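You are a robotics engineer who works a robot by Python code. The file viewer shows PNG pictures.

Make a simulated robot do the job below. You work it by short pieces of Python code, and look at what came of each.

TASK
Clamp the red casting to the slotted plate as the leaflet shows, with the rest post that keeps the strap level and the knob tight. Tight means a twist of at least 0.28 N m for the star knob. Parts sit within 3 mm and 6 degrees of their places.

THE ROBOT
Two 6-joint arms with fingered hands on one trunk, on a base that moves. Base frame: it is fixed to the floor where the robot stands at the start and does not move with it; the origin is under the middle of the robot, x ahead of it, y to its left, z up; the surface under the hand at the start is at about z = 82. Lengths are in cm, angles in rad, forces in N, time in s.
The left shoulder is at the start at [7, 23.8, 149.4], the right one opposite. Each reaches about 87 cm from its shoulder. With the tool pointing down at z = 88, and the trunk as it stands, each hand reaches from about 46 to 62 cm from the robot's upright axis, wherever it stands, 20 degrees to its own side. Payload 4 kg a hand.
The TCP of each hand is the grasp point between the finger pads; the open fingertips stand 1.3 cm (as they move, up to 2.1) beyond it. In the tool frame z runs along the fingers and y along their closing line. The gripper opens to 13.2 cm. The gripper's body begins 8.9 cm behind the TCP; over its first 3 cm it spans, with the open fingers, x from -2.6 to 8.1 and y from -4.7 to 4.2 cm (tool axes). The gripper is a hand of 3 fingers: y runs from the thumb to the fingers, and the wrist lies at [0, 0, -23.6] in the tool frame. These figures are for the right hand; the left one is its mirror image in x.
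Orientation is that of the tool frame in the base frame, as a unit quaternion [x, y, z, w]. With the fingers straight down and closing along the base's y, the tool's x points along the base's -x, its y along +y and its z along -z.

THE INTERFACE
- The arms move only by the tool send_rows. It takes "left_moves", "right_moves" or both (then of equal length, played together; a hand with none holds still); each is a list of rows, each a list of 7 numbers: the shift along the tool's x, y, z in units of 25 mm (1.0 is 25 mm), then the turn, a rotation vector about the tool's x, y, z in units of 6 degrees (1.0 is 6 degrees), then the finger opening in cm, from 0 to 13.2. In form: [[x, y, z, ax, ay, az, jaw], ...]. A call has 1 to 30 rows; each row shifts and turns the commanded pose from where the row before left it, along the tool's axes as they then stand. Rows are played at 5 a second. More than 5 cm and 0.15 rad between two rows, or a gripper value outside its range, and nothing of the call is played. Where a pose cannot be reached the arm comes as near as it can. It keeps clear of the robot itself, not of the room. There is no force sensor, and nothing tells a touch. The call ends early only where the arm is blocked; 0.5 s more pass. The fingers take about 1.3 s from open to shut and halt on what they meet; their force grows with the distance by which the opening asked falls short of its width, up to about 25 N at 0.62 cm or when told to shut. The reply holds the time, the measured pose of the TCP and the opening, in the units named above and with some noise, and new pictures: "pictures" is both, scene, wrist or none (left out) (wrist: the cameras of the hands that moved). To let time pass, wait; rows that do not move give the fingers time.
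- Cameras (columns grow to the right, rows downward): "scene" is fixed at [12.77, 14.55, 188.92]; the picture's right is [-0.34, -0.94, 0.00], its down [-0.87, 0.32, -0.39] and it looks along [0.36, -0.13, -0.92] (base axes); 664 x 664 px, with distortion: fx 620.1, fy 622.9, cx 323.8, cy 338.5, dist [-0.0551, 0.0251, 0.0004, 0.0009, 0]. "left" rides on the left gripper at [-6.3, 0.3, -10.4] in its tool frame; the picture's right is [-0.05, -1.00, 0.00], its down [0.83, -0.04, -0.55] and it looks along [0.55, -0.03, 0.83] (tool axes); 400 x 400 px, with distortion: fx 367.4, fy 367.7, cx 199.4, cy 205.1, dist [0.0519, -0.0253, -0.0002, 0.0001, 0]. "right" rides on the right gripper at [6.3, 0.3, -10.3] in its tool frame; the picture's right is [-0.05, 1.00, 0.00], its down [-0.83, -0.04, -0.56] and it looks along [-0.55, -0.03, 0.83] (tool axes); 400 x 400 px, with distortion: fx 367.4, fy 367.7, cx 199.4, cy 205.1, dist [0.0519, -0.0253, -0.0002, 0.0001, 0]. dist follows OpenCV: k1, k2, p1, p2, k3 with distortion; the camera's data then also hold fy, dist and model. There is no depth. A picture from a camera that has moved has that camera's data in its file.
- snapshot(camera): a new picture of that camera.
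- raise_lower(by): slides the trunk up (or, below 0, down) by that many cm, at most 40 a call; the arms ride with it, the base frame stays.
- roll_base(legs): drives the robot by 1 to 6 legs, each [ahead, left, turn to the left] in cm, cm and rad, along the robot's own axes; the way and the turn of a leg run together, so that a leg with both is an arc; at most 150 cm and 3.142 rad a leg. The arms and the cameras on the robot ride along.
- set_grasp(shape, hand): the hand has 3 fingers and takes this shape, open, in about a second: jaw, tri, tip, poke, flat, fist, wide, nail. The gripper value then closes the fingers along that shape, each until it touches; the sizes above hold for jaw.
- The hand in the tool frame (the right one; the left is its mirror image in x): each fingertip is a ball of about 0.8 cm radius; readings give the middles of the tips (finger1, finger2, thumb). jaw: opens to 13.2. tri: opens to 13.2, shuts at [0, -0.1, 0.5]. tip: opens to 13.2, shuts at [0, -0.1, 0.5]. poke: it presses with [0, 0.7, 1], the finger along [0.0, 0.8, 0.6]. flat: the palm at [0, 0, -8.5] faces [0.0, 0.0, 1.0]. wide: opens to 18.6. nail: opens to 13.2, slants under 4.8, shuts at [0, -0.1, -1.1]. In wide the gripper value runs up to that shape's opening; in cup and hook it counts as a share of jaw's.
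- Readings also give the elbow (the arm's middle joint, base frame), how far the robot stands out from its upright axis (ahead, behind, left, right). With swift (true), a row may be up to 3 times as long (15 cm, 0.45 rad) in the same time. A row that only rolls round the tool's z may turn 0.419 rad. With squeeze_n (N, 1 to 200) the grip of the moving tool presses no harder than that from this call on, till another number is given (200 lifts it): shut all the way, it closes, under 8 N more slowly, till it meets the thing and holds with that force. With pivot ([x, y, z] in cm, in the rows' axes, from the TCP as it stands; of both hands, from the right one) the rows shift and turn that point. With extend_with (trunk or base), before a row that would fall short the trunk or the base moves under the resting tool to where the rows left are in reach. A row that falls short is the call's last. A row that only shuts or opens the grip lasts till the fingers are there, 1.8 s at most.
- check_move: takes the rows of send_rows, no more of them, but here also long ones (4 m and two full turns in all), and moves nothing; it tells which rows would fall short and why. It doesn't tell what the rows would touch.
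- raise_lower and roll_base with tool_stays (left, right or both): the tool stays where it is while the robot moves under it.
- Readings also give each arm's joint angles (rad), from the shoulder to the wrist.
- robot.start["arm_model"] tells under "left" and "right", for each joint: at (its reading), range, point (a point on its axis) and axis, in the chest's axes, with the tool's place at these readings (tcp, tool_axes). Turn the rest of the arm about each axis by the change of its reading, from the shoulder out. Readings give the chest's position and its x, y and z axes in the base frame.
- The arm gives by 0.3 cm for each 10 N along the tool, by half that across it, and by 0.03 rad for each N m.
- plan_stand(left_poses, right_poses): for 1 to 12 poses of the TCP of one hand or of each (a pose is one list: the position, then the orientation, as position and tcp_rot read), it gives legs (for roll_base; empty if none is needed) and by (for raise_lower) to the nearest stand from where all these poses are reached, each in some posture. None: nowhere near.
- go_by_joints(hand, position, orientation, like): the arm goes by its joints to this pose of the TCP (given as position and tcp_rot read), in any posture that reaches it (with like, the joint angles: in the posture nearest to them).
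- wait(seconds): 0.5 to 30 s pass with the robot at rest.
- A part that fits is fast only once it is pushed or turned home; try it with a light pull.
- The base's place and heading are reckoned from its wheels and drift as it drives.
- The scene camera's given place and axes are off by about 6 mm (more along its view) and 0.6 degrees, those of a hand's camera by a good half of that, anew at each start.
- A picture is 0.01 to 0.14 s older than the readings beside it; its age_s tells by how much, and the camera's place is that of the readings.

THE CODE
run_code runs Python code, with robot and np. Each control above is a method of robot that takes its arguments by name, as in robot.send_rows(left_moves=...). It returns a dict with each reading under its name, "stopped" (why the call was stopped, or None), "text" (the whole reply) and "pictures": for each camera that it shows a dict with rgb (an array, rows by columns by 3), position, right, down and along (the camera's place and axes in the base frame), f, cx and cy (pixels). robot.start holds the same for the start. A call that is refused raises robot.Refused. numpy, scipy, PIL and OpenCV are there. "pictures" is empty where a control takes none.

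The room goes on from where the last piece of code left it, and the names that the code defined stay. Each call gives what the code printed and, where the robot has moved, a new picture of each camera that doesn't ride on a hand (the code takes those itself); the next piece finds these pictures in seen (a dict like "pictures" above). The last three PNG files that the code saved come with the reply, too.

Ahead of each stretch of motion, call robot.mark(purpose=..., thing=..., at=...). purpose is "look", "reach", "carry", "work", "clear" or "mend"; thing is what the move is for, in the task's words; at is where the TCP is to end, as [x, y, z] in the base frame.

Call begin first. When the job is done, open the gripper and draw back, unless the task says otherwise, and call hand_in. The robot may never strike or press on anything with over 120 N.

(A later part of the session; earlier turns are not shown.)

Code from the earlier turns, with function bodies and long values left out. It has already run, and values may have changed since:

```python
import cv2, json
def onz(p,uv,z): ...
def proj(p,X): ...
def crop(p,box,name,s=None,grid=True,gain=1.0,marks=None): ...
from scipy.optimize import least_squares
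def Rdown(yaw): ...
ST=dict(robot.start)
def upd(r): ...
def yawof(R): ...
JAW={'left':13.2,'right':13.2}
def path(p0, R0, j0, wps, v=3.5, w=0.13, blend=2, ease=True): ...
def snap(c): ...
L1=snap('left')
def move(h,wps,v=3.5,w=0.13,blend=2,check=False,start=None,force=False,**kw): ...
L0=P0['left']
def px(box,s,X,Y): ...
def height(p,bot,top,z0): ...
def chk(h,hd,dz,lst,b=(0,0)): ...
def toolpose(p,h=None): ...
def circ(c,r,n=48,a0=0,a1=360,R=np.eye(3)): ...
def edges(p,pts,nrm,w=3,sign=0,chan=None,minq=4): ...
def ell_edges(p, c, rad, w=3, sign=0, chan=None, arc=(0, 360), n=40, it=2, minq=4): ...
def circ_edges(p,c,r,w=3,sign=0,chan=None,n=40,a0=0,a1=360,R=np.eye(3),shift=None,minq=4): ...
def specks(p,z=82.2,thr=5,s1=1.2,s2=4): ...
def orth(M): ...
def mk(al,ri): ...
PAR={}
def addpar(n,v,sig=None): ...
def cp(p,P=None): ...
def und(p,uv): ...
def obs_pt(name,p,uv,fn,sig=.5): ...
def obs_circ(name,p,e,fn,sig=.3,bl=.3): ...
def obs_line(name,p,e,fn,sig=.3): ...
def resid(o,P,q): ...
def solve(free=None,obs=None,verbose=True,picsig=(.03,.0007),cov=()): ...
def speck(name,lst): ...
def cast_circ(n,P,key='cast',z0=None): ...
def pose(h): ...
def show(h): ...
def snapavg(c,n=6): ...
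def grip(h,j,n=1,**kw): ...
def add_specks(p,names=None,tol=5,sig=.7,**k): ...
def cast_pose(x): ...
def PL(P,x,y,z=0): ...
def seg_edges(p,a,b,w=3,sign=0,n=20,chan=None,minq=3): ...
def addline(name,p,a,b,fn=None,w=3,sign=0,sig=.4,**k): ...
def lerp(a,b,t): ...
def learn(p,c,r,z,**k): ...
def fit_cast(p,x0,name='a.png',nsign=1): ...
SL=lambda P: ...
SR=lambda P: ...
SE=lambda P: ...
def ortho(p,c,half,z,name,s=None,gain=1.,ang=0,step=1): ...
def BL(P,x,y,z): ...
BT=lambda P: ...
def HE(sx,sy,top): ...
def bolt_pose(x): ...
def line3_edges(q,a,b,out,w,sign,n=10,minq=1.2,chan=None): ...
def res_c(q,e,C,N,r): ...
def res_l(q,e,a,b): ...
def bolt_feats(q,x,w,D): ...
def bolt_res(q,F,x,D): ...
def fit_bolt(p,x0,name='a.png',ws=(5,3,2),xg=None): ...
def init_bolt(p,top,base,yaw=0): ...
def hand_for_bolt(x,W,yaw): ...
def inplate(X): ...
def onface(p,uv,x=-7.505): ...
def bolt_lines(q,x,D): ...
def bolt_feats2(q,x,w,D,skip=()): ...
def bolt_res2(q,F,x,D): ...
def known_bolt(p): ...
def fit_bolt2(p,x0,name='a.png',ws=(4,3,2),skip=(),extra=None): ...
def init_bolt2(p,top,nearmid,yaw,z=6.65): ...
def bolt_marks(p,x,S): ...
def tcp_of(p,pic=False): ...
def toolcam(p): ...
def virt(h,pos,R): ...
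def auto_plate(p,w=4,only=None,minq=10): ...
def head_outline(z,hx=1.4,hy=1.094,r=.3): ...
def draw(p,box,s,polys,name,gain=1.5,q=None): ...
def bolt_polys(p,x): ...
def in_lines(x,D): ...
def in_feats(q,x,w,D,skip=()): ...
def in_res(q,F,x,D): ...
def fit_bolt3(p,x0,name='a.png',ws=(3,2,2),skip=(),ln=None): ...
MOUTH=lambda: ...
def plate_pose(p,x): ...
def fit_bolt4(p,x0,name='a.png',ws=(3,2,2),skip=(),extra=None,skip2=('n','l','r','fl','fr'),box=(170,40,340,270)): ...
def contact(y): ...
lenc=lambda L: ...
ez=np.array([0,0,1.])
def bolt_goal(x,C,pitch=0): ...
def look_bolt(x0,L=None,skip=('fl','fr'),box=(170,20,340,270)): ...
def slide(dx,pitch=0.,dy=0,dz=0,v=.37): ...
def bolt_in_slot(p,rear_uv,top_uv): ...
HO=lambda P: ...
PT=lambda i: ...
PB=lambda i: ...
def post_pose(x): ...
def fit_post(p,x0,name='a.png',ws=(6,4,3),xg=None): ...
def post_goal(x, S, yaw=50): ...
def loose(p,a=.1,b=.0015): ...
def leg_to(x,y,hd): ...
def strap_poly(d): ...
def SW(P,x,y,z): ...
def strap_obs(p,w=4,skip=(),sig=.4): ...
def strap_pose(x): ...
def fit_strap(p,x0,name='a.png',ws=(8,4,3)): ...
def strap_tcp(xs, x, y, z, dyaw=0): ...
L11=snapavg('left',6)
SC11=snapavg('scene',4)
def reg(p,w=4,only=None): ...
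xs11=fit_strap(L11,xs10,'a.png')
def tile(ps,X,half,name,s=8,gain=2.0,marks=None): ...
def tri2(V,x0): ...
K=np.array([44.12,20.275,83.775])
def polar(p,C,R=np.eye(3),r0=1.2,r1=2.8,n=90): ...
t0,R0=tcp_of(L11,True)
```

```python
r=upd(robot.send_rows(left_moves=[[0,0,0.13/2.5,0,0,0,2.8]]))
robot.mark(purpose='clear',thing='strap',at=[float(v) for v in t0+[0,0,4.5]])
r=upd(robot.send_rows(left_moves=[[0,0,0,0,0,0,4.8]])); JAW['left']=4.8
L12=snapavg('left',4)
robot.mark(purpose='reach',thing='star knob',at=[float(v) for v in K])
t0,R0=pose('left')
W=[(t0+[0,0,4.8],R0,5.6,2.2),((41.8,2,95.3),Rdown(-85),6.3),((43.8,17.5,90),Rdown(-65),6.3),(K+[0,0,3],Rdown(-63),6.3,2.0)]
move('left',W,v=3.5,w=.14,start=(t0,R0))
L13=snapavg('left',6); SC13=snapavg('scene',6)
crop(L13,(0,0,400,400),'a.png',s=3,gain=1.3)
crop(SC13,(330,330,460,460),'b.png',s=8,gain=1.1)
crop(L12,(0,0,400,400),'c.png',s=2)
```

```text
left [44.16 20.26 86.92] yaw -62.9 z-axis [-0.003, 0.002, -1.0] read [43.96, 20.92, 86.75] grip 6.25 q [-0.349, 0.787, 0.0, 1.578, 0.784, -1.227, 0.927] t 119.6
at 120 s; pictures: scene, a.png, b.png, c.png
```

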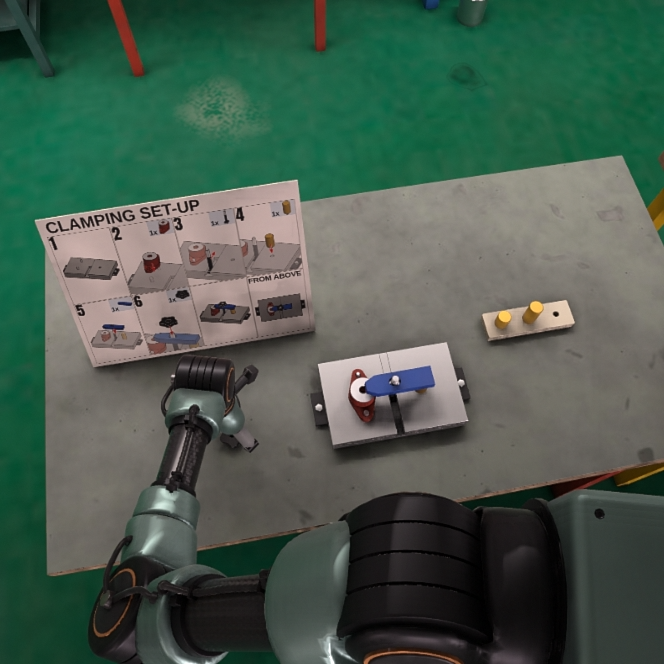

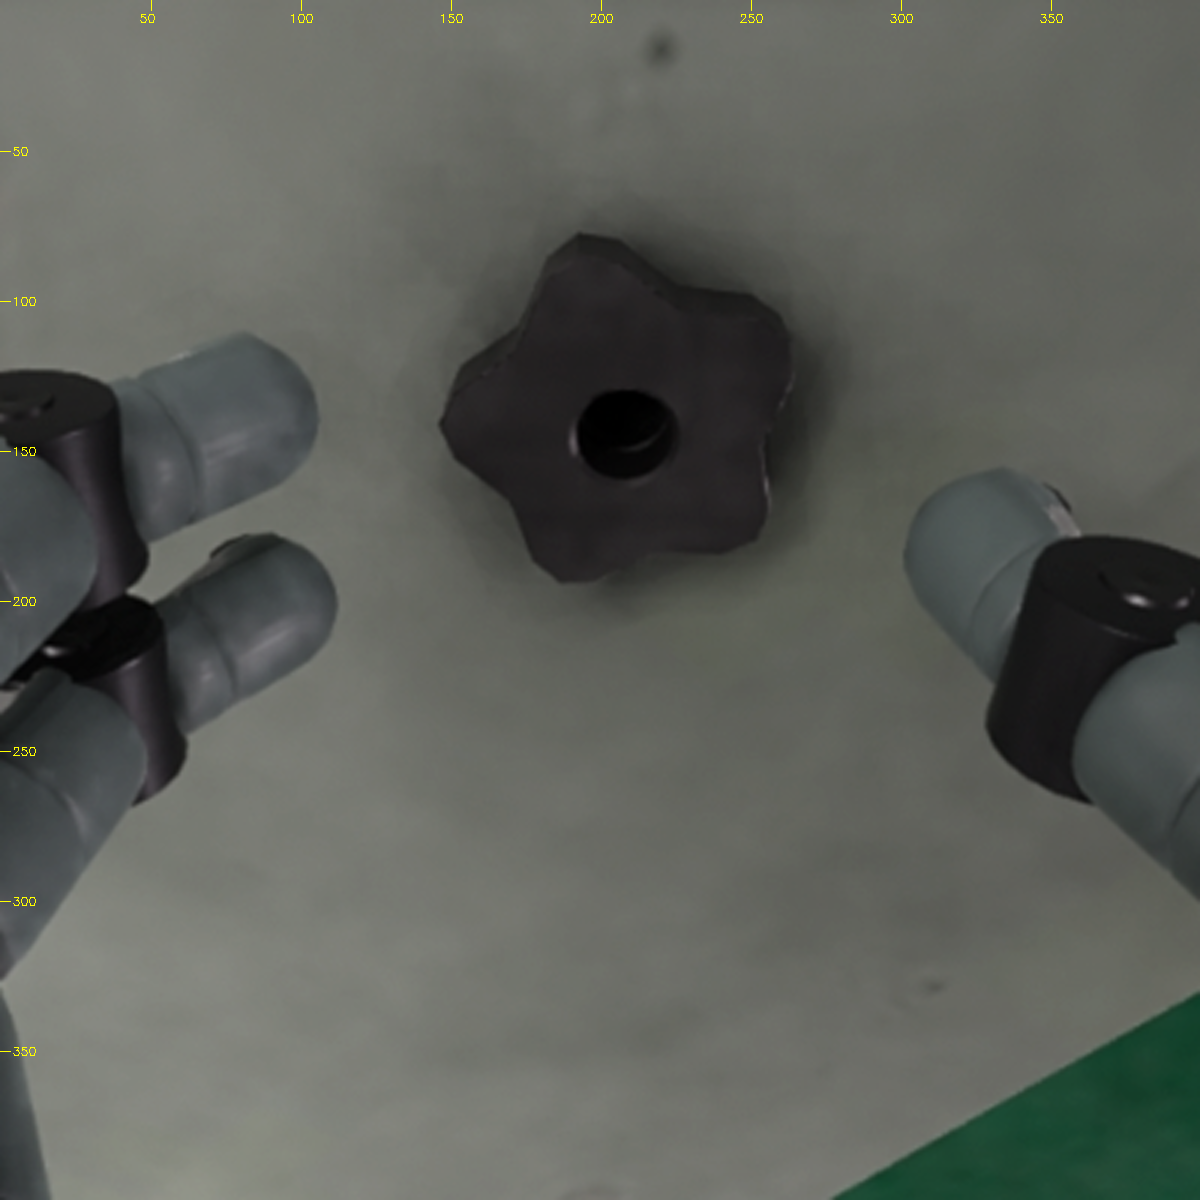

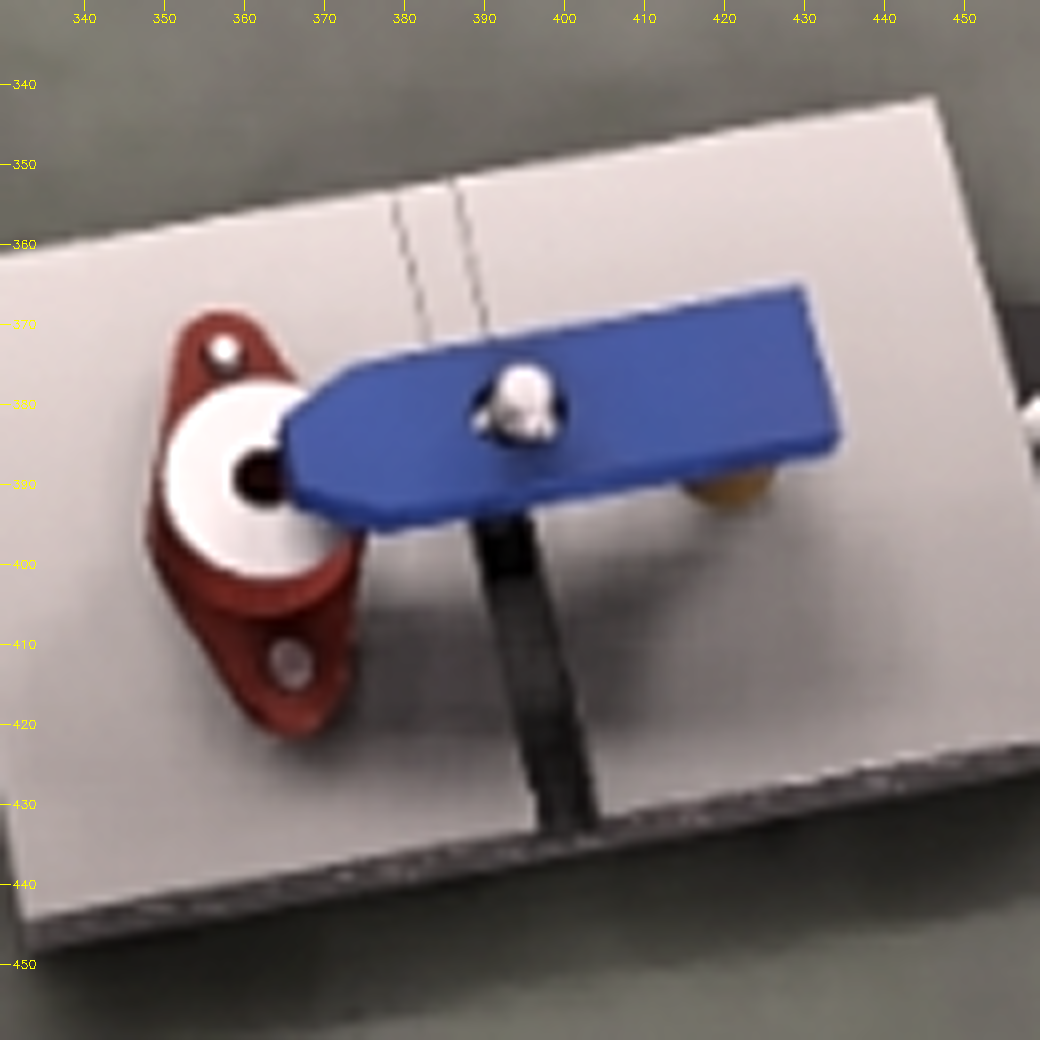

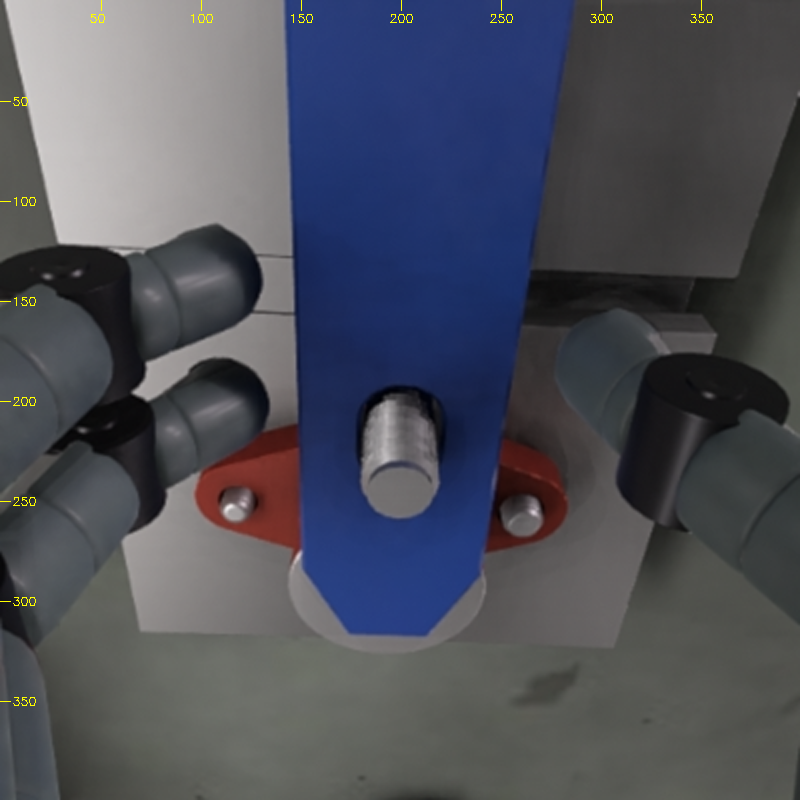

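```python
add_specks(L13,tol=6); loose(L13)
q=toolcam(L13); t,Rt=tcp_of(L13)
Kt=Rt.T@(K-t); print('pred tool',Kt, proj(q,Kt))
X=onz(q,(208.5,144.3),Kt[2]); print(X)
def star(x,n=120,r0=2.05,a=.25,dz=0):
    c,R=strap_pose(x); th=np.arange(n)*2*np.pi/n; r=r0+a*np.cos(5*th)
    return c+np.c_[r*np.cos(th),r*np.sin(th),np.full(n,dz)]@R.T
xk=np.r_[X,0,0,np.pi/2]
crop(L13,(130,60,290,220),'a.png',s=7,gain=2.5,marks=np.vstack([proj(q,star(xk)),proj(q,star(xk,dz=-.9))[::2],proj(q,circ(X,.65))[::2]]))
```

```text
s15 [5.1 0.4]; 
pred tool [ 0.03 -0.02  3.15] [202.84 143.26]
[ 0.06 -0.25  3.15]
at 120 s; pictures: a.png
```

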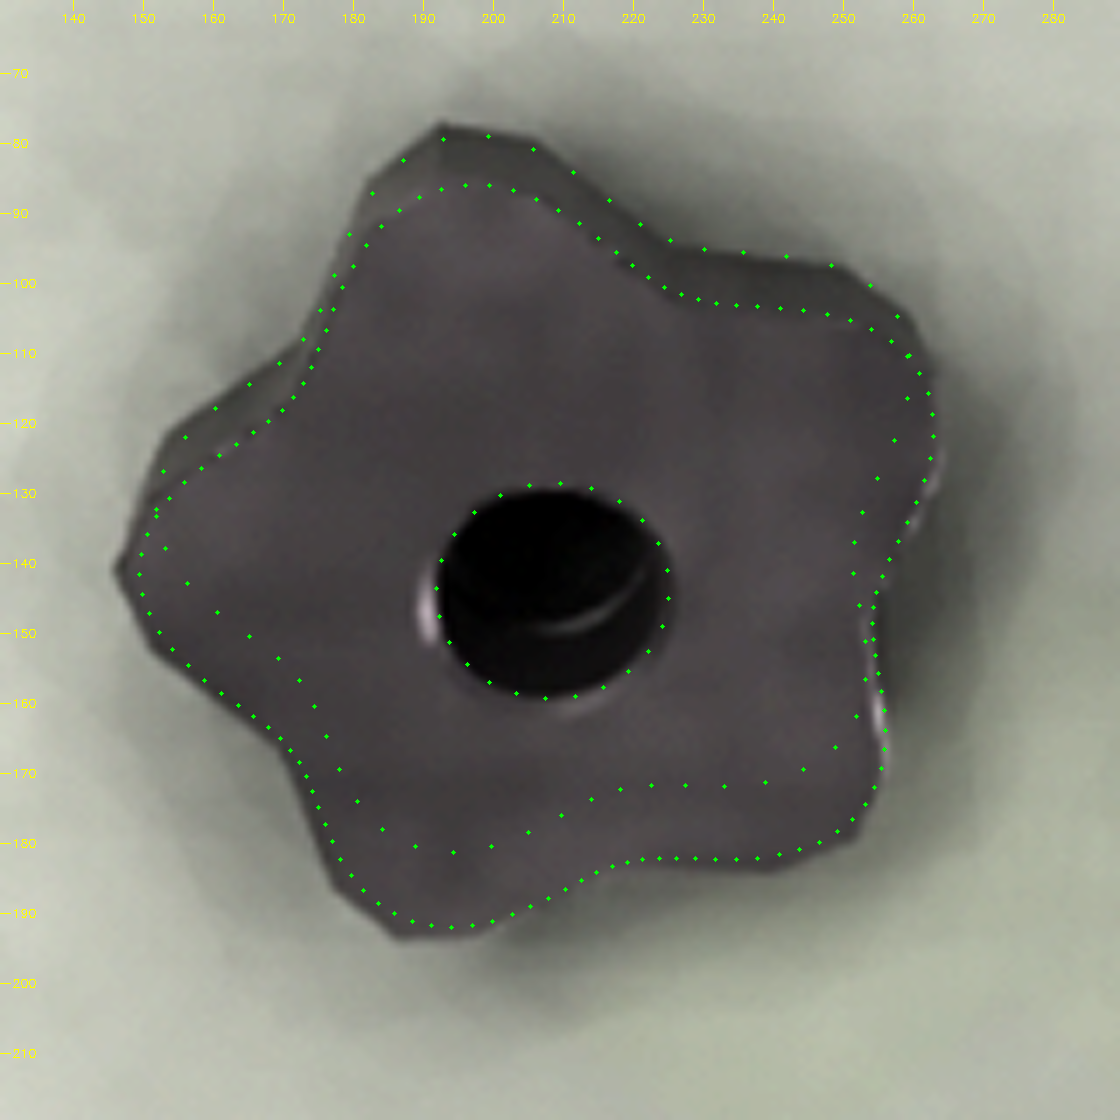

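```python
KD=np.array([2.1,.3,.63,.9])  # r0,a,bore,head thickness
def kpoly(d):
    th=np.arange(30)*2*np.pi/30; r=d[0]+d[1]*np.cos(5*th); return np.c_[r*np.cos(th),r*np.sin(th)]
def fit_knob(p,x0,name='a.png',ws=(4,3,2),free=(0,1,2,5),dims=False,skip=lambda u:False,q=None,gain=2.5,minq=1.5,prior=None,bore=True,quiet=False):
    global KD
    q=toolcam(p) if q is None else q; x=np.array(x0,float); d=KD.copy(); free=list(free)
    def ln(x,d,i,bot):
        c,R=strap_pose(x);V=kpoly(d);z=-d[3] if bot else 0
        return c+R@np.r_[V[i],z],c+R@np.r_[V[(i+1)%30],z],R
    for w in ws:
        F=[];V=kpoly(d)
        for i in range(30):
            A_,B_,R=ln(x,d,i,False);dd=V[(i+1)%30]-V[i];n=R@np.array([dd[1],-dd[0],0])/np.linalg.norm(dd)
            v=q['position']-(A_+B_)/2; s=n@v/np.linalg.norm(v)
            bot=s>0
            if bot: A_,B_,R=ln(x,d,i,True)
            if skip(proj(q,(A_+B_)/2)): continue
            e=line3_edges(q,lerp(A_,B_,.25),lerp(A_,B_,.75),n,w,1,n=3,minq=minq)
            if len(e): F.append((i,bot,e))
        c,R=strap_pose(x);eh=circ_edges(q,c,d[2],w=w,sign=1,R=R,n=24,minq=minq) if bore else np.zeros((0,2))
        def un(y):
            xx=x.copy();xx[free]=y[:len(free)];dd=y[len(free):] if dims else d;return xx,dd
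        def f(y):
            xx,dd=un(y);c,R=strap_pose(xx)
            r=np.r_[np.concatenate([res_l(q,e,*ln(xx,dd,i,b)[:2]) for i,b,e in F]),res_c(q,eh,c,R[:,2],dd[2])]/.4
            return r if prior is None else np.r_[r,(xx-x0)/prior]
        s=least_squares(f,np.r_[x[free],d] if dims else x[free],loss='cauchy');x,d=un(s.x)
    if dims: KD=d;print('KD',d)
    c,R=strap_pose(x);u=proj(q,c).astype(int)
    if name: crop(p,(max(0,u[0]-100),max(0,u[1]-100),min(400,u[0]+100),min(400,u[1]+100)),name,s=5,gain=gain,marks=np.vstack([e for i,b,e in F]+([eh] if len(eh) else [])))
    if not quiet: print('knob',c,'tilt',np.degrees(x[3:5]),'yaw %.1f'%np.degrees(x[5]),'med %.2f'%(np.median(np.abs(s.fun))*.4),len(s.fun))
    return x
xk13=fit_knob(L13,xk,free=(0,1,5),dims=True)
xk13b=fit_knob(L13,xk13,free=(0,1,2,3,4,5),name=None)
solve(verbose=False,cov=['ses5','pic%d'%id(L13),'ztab'])
t,Rt=tcp_of(L13,True);print(t,t+Rt@xk13[:3]); print(ST['left_fingertips'])
```

```text
KD [2.11 0.3  0.63 0.89]
knob [ 0.09 -0.21  3.15] tilt [0. 0.] yaw 91.1 med 0.17 109
knob [ 0.08 -0.21  3.16] tilt [-0.08  0.98] yaw 91.1 med 0.18 109
ses5 [0.236, -0.037, -0.0121] +- [0.07, 0.1, 0.002]
pic140399723328128 [0.079, 0.01, -0.008, 0.0, -0.0, -0.0] +- [0.067, 0.064, 0.099, 0.001, 0.001, 0.001]
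ztab [82.28] +- [0.074]
[44.28 20.32 86.91] [44.04 20.31 83.77]
[[-1.17, 3.94, 0.51], [1.19, 3.91, 0.48], [-0.01, -4.15, 0.41]]
at 120 s; pictures: a.png
```

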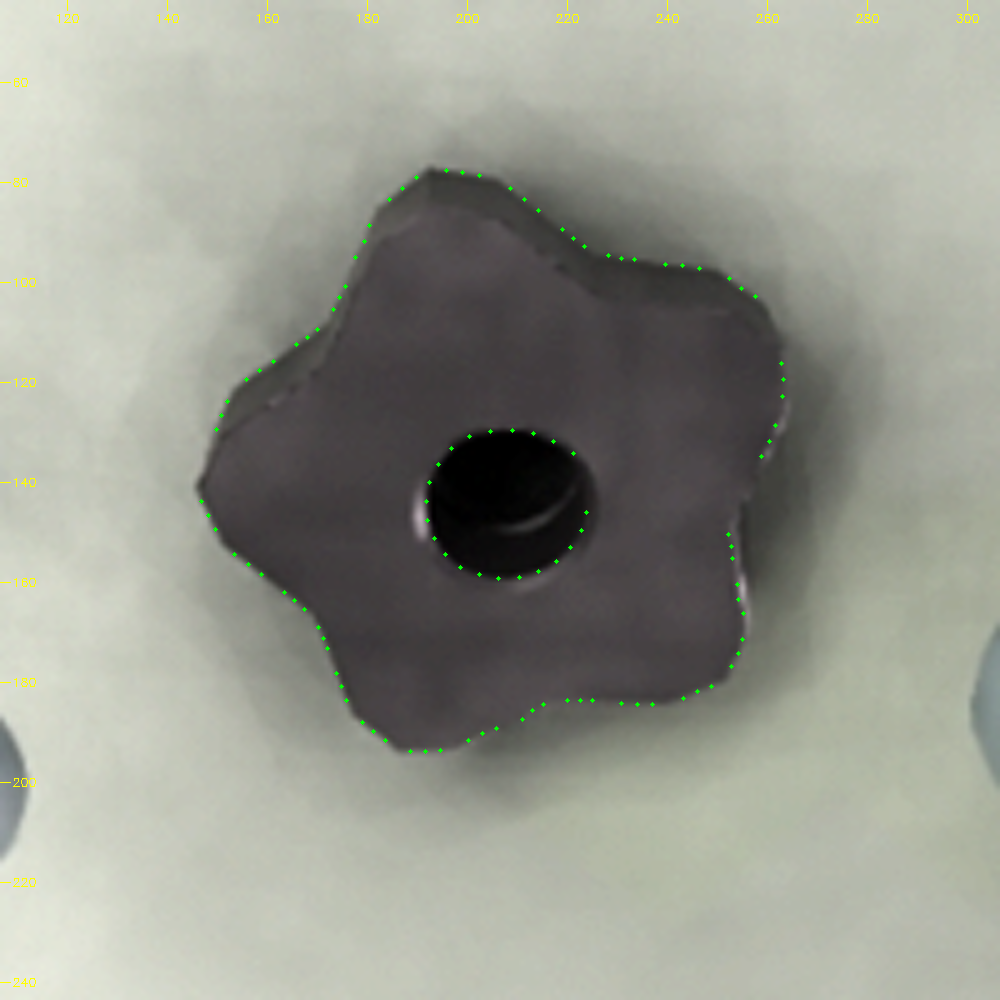

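```python
t,Rt=tcp_of(L13,True); Kw=t+Rt@xk13[:3]
move('left',[(Kw+[0,0,.06],Rdown(yawof(Rt)-1.1),6.0)],v=1.0,start=(t,Rt))
L14=snapavg('left',4)
xk14=fit_knob(L14,np.r_[0,0,0.06,0,0,np.pi/2],free=(0,1,2,5),ws=(8,5,3,2),name='a.png')
```

```text
left [43.99 20.12 83.88] yaw -64.0 z-axis [0.0, -0.001, -1.0] read [43.54, 20.74, 83.76] grip 6.02 q [-0.307, 0.702, 0.0, 1.475, 0.724, -1.187, 0.836] t 121.2
knob [0.03 0.13 0.06] tilt [0. 0.] yaw 90.0 med 0.21 102
at 121 s; pictures: scene, a.png
```

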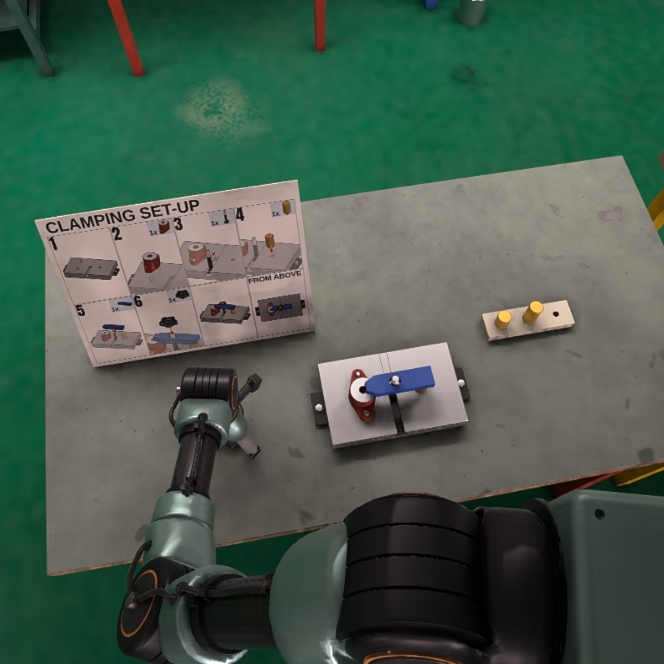

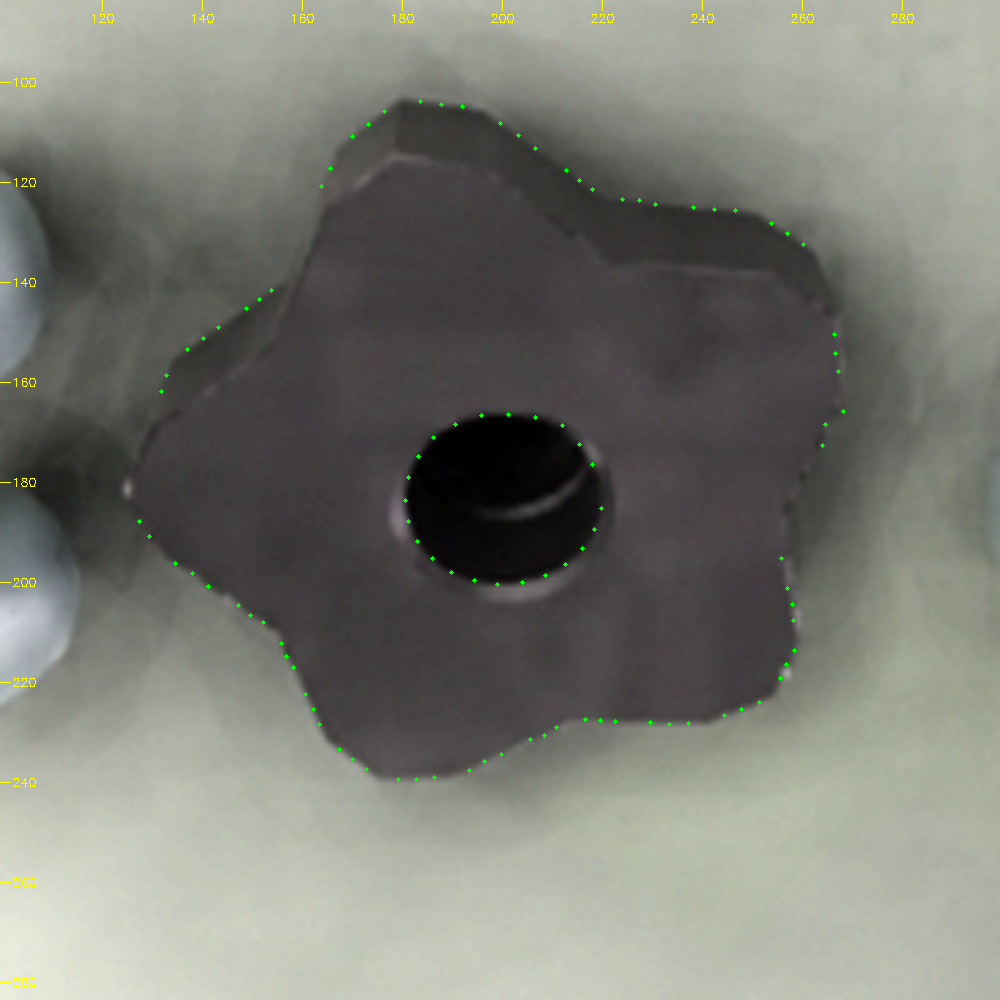

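```python
grip('left',2.6,squeeze_n=12)
L15=snapavg('left',4)
xk15=fit_knob(L15,xk14,free=(0,1,2,3,4,5),ws=(6,4,3,2),name='a.png')
crop(L15,(0,0,400,400),'b.png',s=2,gain=1.5)
```

```text
left [43.98 20.13 83.87] yaw -64.0 z-axis [-0.0, -0.001, -1.0] read [43.53, 20.75, 83.76] grip 3.9 q [-0.309, 0.702, 0.0, 1.475, 0.724, -1.187, 0.838] t 122.3
[[-1.17, 2.54, 0.5], [1.18, 2.78, 0.47], [-0.03, -2.7, 0.38]]
knob [ 0.01  0.09 -0.01] tilt [-0.44  0.37] yaw 89.9 med 0.20 94
at 122 s; pictures: scene, a.png, b.png
```

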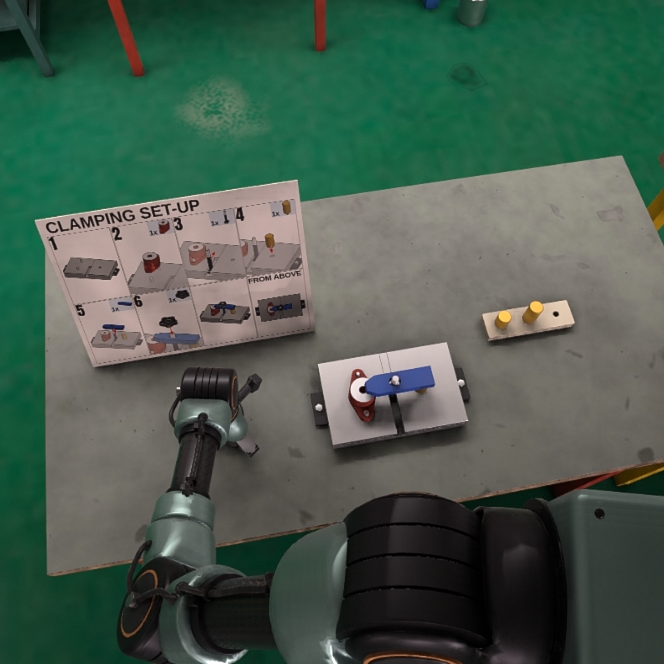

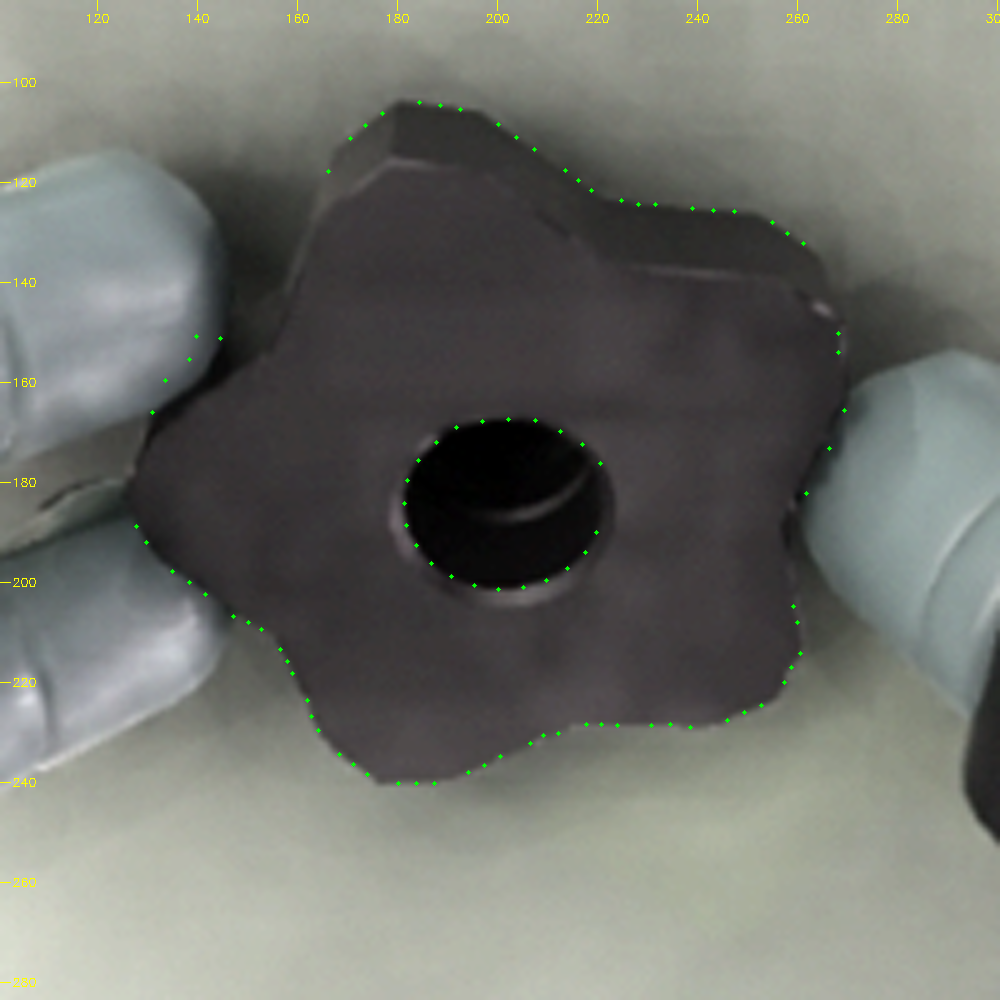

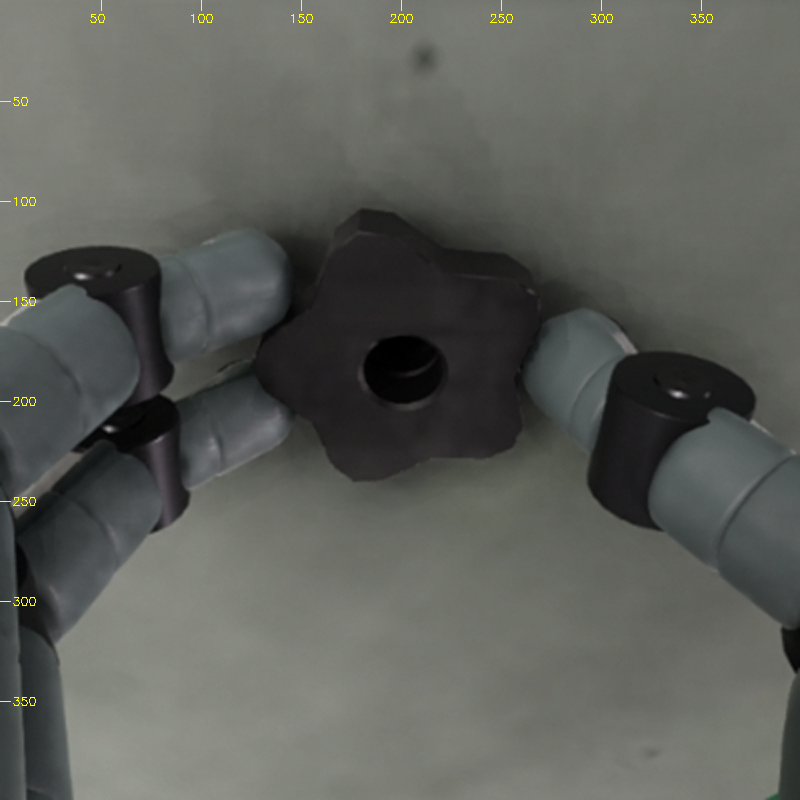

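```python
loose(L12); auto_plate(L12,w=4); add_specks(L12,tol=5)
solve(verbose=False,cov=['ses5','plate','pic%d'%id(L12)])
xs12=fit_strap(L12,xs11,None)
q=cp(L12)
def fit_top(p,c0,r=.5,a0=0,a1=360,fix_r=False,sign=0,z=None):
    q=cp(p);c=np.array(c0,float)
    for w in (4,2):
        e=circ_edges(q,c,r,w=w,sign=sign,n=30,a0=a0,a1=a1,minq=2)
        s=least_squares(lambda y:res_c(q,e,np.r_[y[:2],c[2]],ez,r if fix_r else y[2]),np.r_[c[:2],r],loss='soft_l1');c[:2]=s.x[:2];r=s.x[2]
    return c,r,e
c,r_,e=fit_top(L12,PL(PAR,0,0.05,7.0))
print(inplate(c),r_)
crop(L12,(160,180,240,270),'a.png',s=10,gain=1.3,marks=e)
move('left',[(K+[0,0,2.5],Rdown(-64),2.6,1.3),((43.2,10,93),Rdown(-10),2.6),(PL(PAR,0,2,9.8),Rdown(40),2.6),(PL(PAR,0,0,9.2),Rdown(45),2.6,1.0)],v=2.5,w=.14,check=True)
```

```text
far 20 -2.60; near 22 -0.78; left 9 0.88; SL 12 0.62; SR 28 -0.13; 
s15 [ 0.7 -0.8]; s16 [ 0.6 -0.4]; 
ses5 [0.2476, -0.0644, -0.0117] +- [0.066, 0.096, 0.002]
plate [41.128, -8.495, 85.373, -0.174] +- [0.024, 0.023, 0.071, 0.001]
pic140399727246720 [0.066, -0.032, 0.086, -0.0, -0.0, 0.0] +- [0.049, 0.047, 0.039, 0.001, 0.001, 0.001]
hole [ 1.12  0.07 -0.22] tilt [0.06 0.32] yaw 0.1 rms 0.24 | plate: hole underside [ 0.03 -0.01  4.08] rot [ 0.1  -0.34  0.04]
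[ 0.05 -0.01  7.  ] 0.5432681263901467
NOT MOVED 20 every row is in reach
left fingertips at the last pose, as now bent (base frame): [[40.0, -5.2, 93.9], [38.3, -6.8, 93.9], [43.0, -9.7, 94.0]]
at 122 s; pictures: scene, a.png
```

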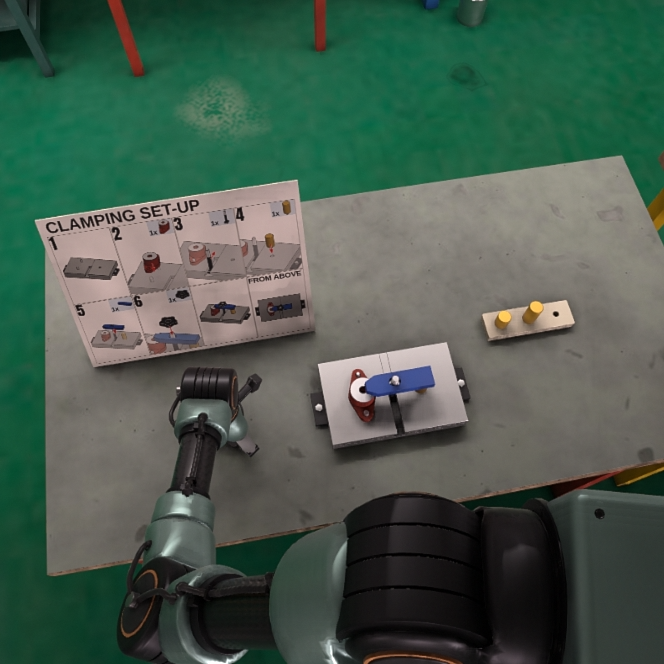

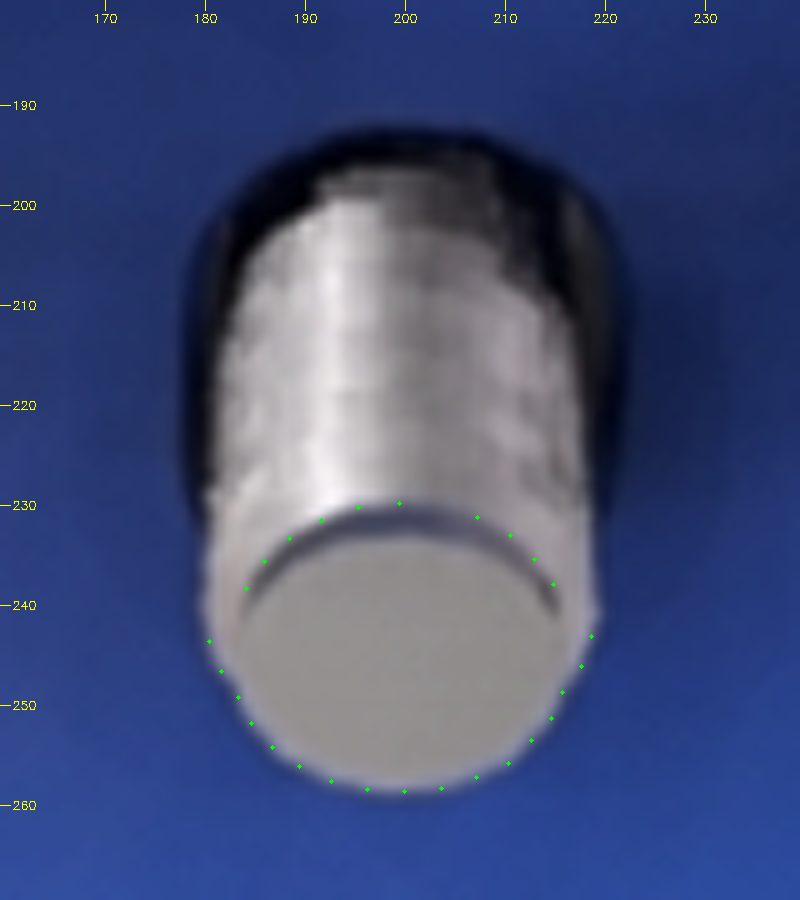

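```python
BT=np.array([0.05,0.04,7.0])
def knob_tcp(xk,x,y,ztop,yaw):
    R=Rdown(yaw); return PL(PAR,x,y,ztop)-R@xk[:3],R
pe,Re=knob_tcp(xk15,BT[0],BT[1],9.1,47)
robot.mark(purpose='carry',thing='star knob',at=[float(v) for v in pe-[0,0,.6]])
t0,R0=pose('left')
move('left',[(t0+[0,0,2.5],R0,2.6,1.3),((43.2,10,93),Rdown(-10),2.6),(PL(PAR,0,2,9.8),Rdown(42),2.6),(pe,Re,2.6,1.0)],v=2.5,w=.14,start=(t0,R0))
L16=snapavg('left',6); SC16=snapavg('scene',4)
crop(L16,(0,0,400,400),'a.png',s=3,gain=1.2)
```

```text
left [41.23 -8.38 94.24] yaw 46.8 z-axis [0.001, -0.006, -1.0] read [41.11, -7.88, 94.21] grip 3.88 q [-0.026, -0.084, 0.0, 1.836, -0.082, -1.805, 2.815] t 127.3
at 127 s; pictures: scene, a.png
```

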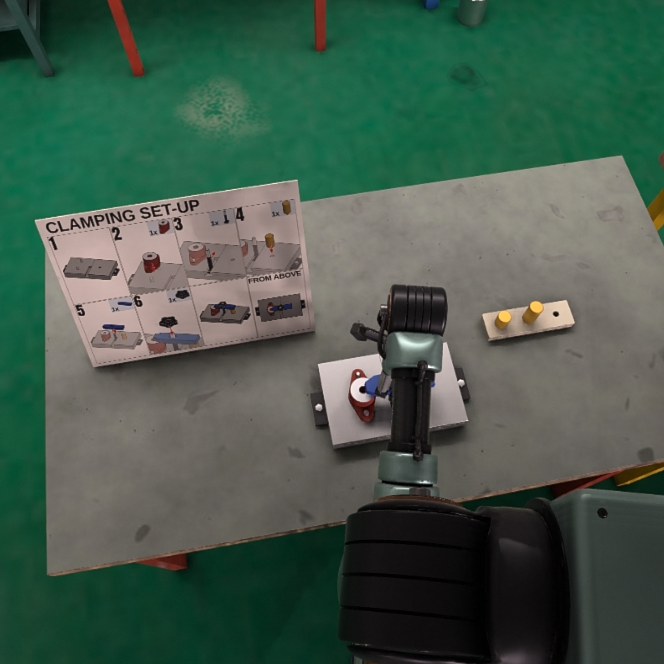

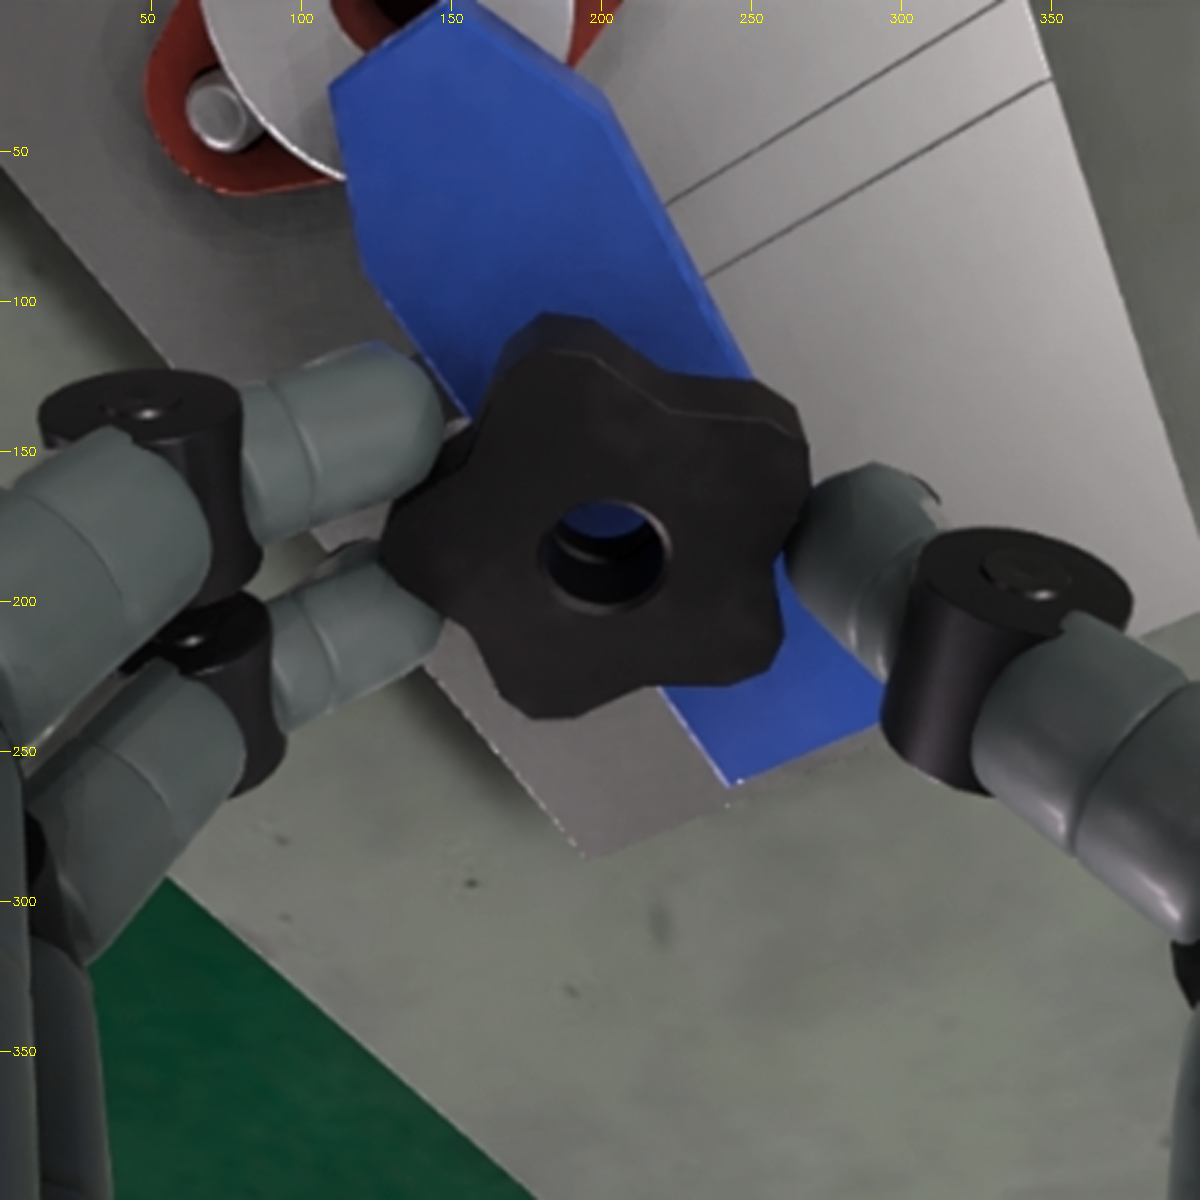

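```python
print(PAR['sdim'],PAR['slot'])
q=cp(L16)
def strapW(sx,sy,zt,yaw=0):
    V=strap_poly(PAR['sdim']); a=np.radians(yaw)+np.pi/2; A=np.array([[np.cos(a),-np.sin(a)],[np.sin(a),np.cos(a)]])
    return np.array([PL(PAR,*(A@v+[sx,sy]),zt) for v in V])
def seg(P,n=12): return np.vstack([P[i]+np.linspace(0,1,n,endpoint=False)[:,None]*(P[(i+1)%len(P)]-P[i]) for i in range(len(P))])
Pp=np.array([PL(PAR,a*7.5,b*11.99) for a,b in((1,1),(1,-1),(-1,-1),(-1,1))])
M=np.vstack([proj(q,seg(strapW(.03,-.01,5.55))),proj(q,seg(Pp,40)),proj(q,seg(np.array([PL(PAR,1,.7),PL(PAR,7.5,.7),PL(PAR,7.5,-.7),PL(PAR,1,-.7)]))),proj(q,circ(PL(PAR,0,5.4,4.0),2.18))])
crop(L16,(0,0,400,400),'a.png',s=3,gain=1.2,marks=M[(np.abs(M)<1e3).all(1)])
xk16=fit_knob(L16,xk15,free=(0,1,2,3,4,5),ws=(4,3,2),name='b.png')
```

```text
[6.51 5.03 1.7  0.8  3.22 1.5  0.63 0.32] [-0.01  0.71  0.71]
knob [0.03 0.1  0.02] tilt [ 0.78 -0.22] yaw 89.7 med 0.12 102
at 127 s; pictures: a.png, b.png
```

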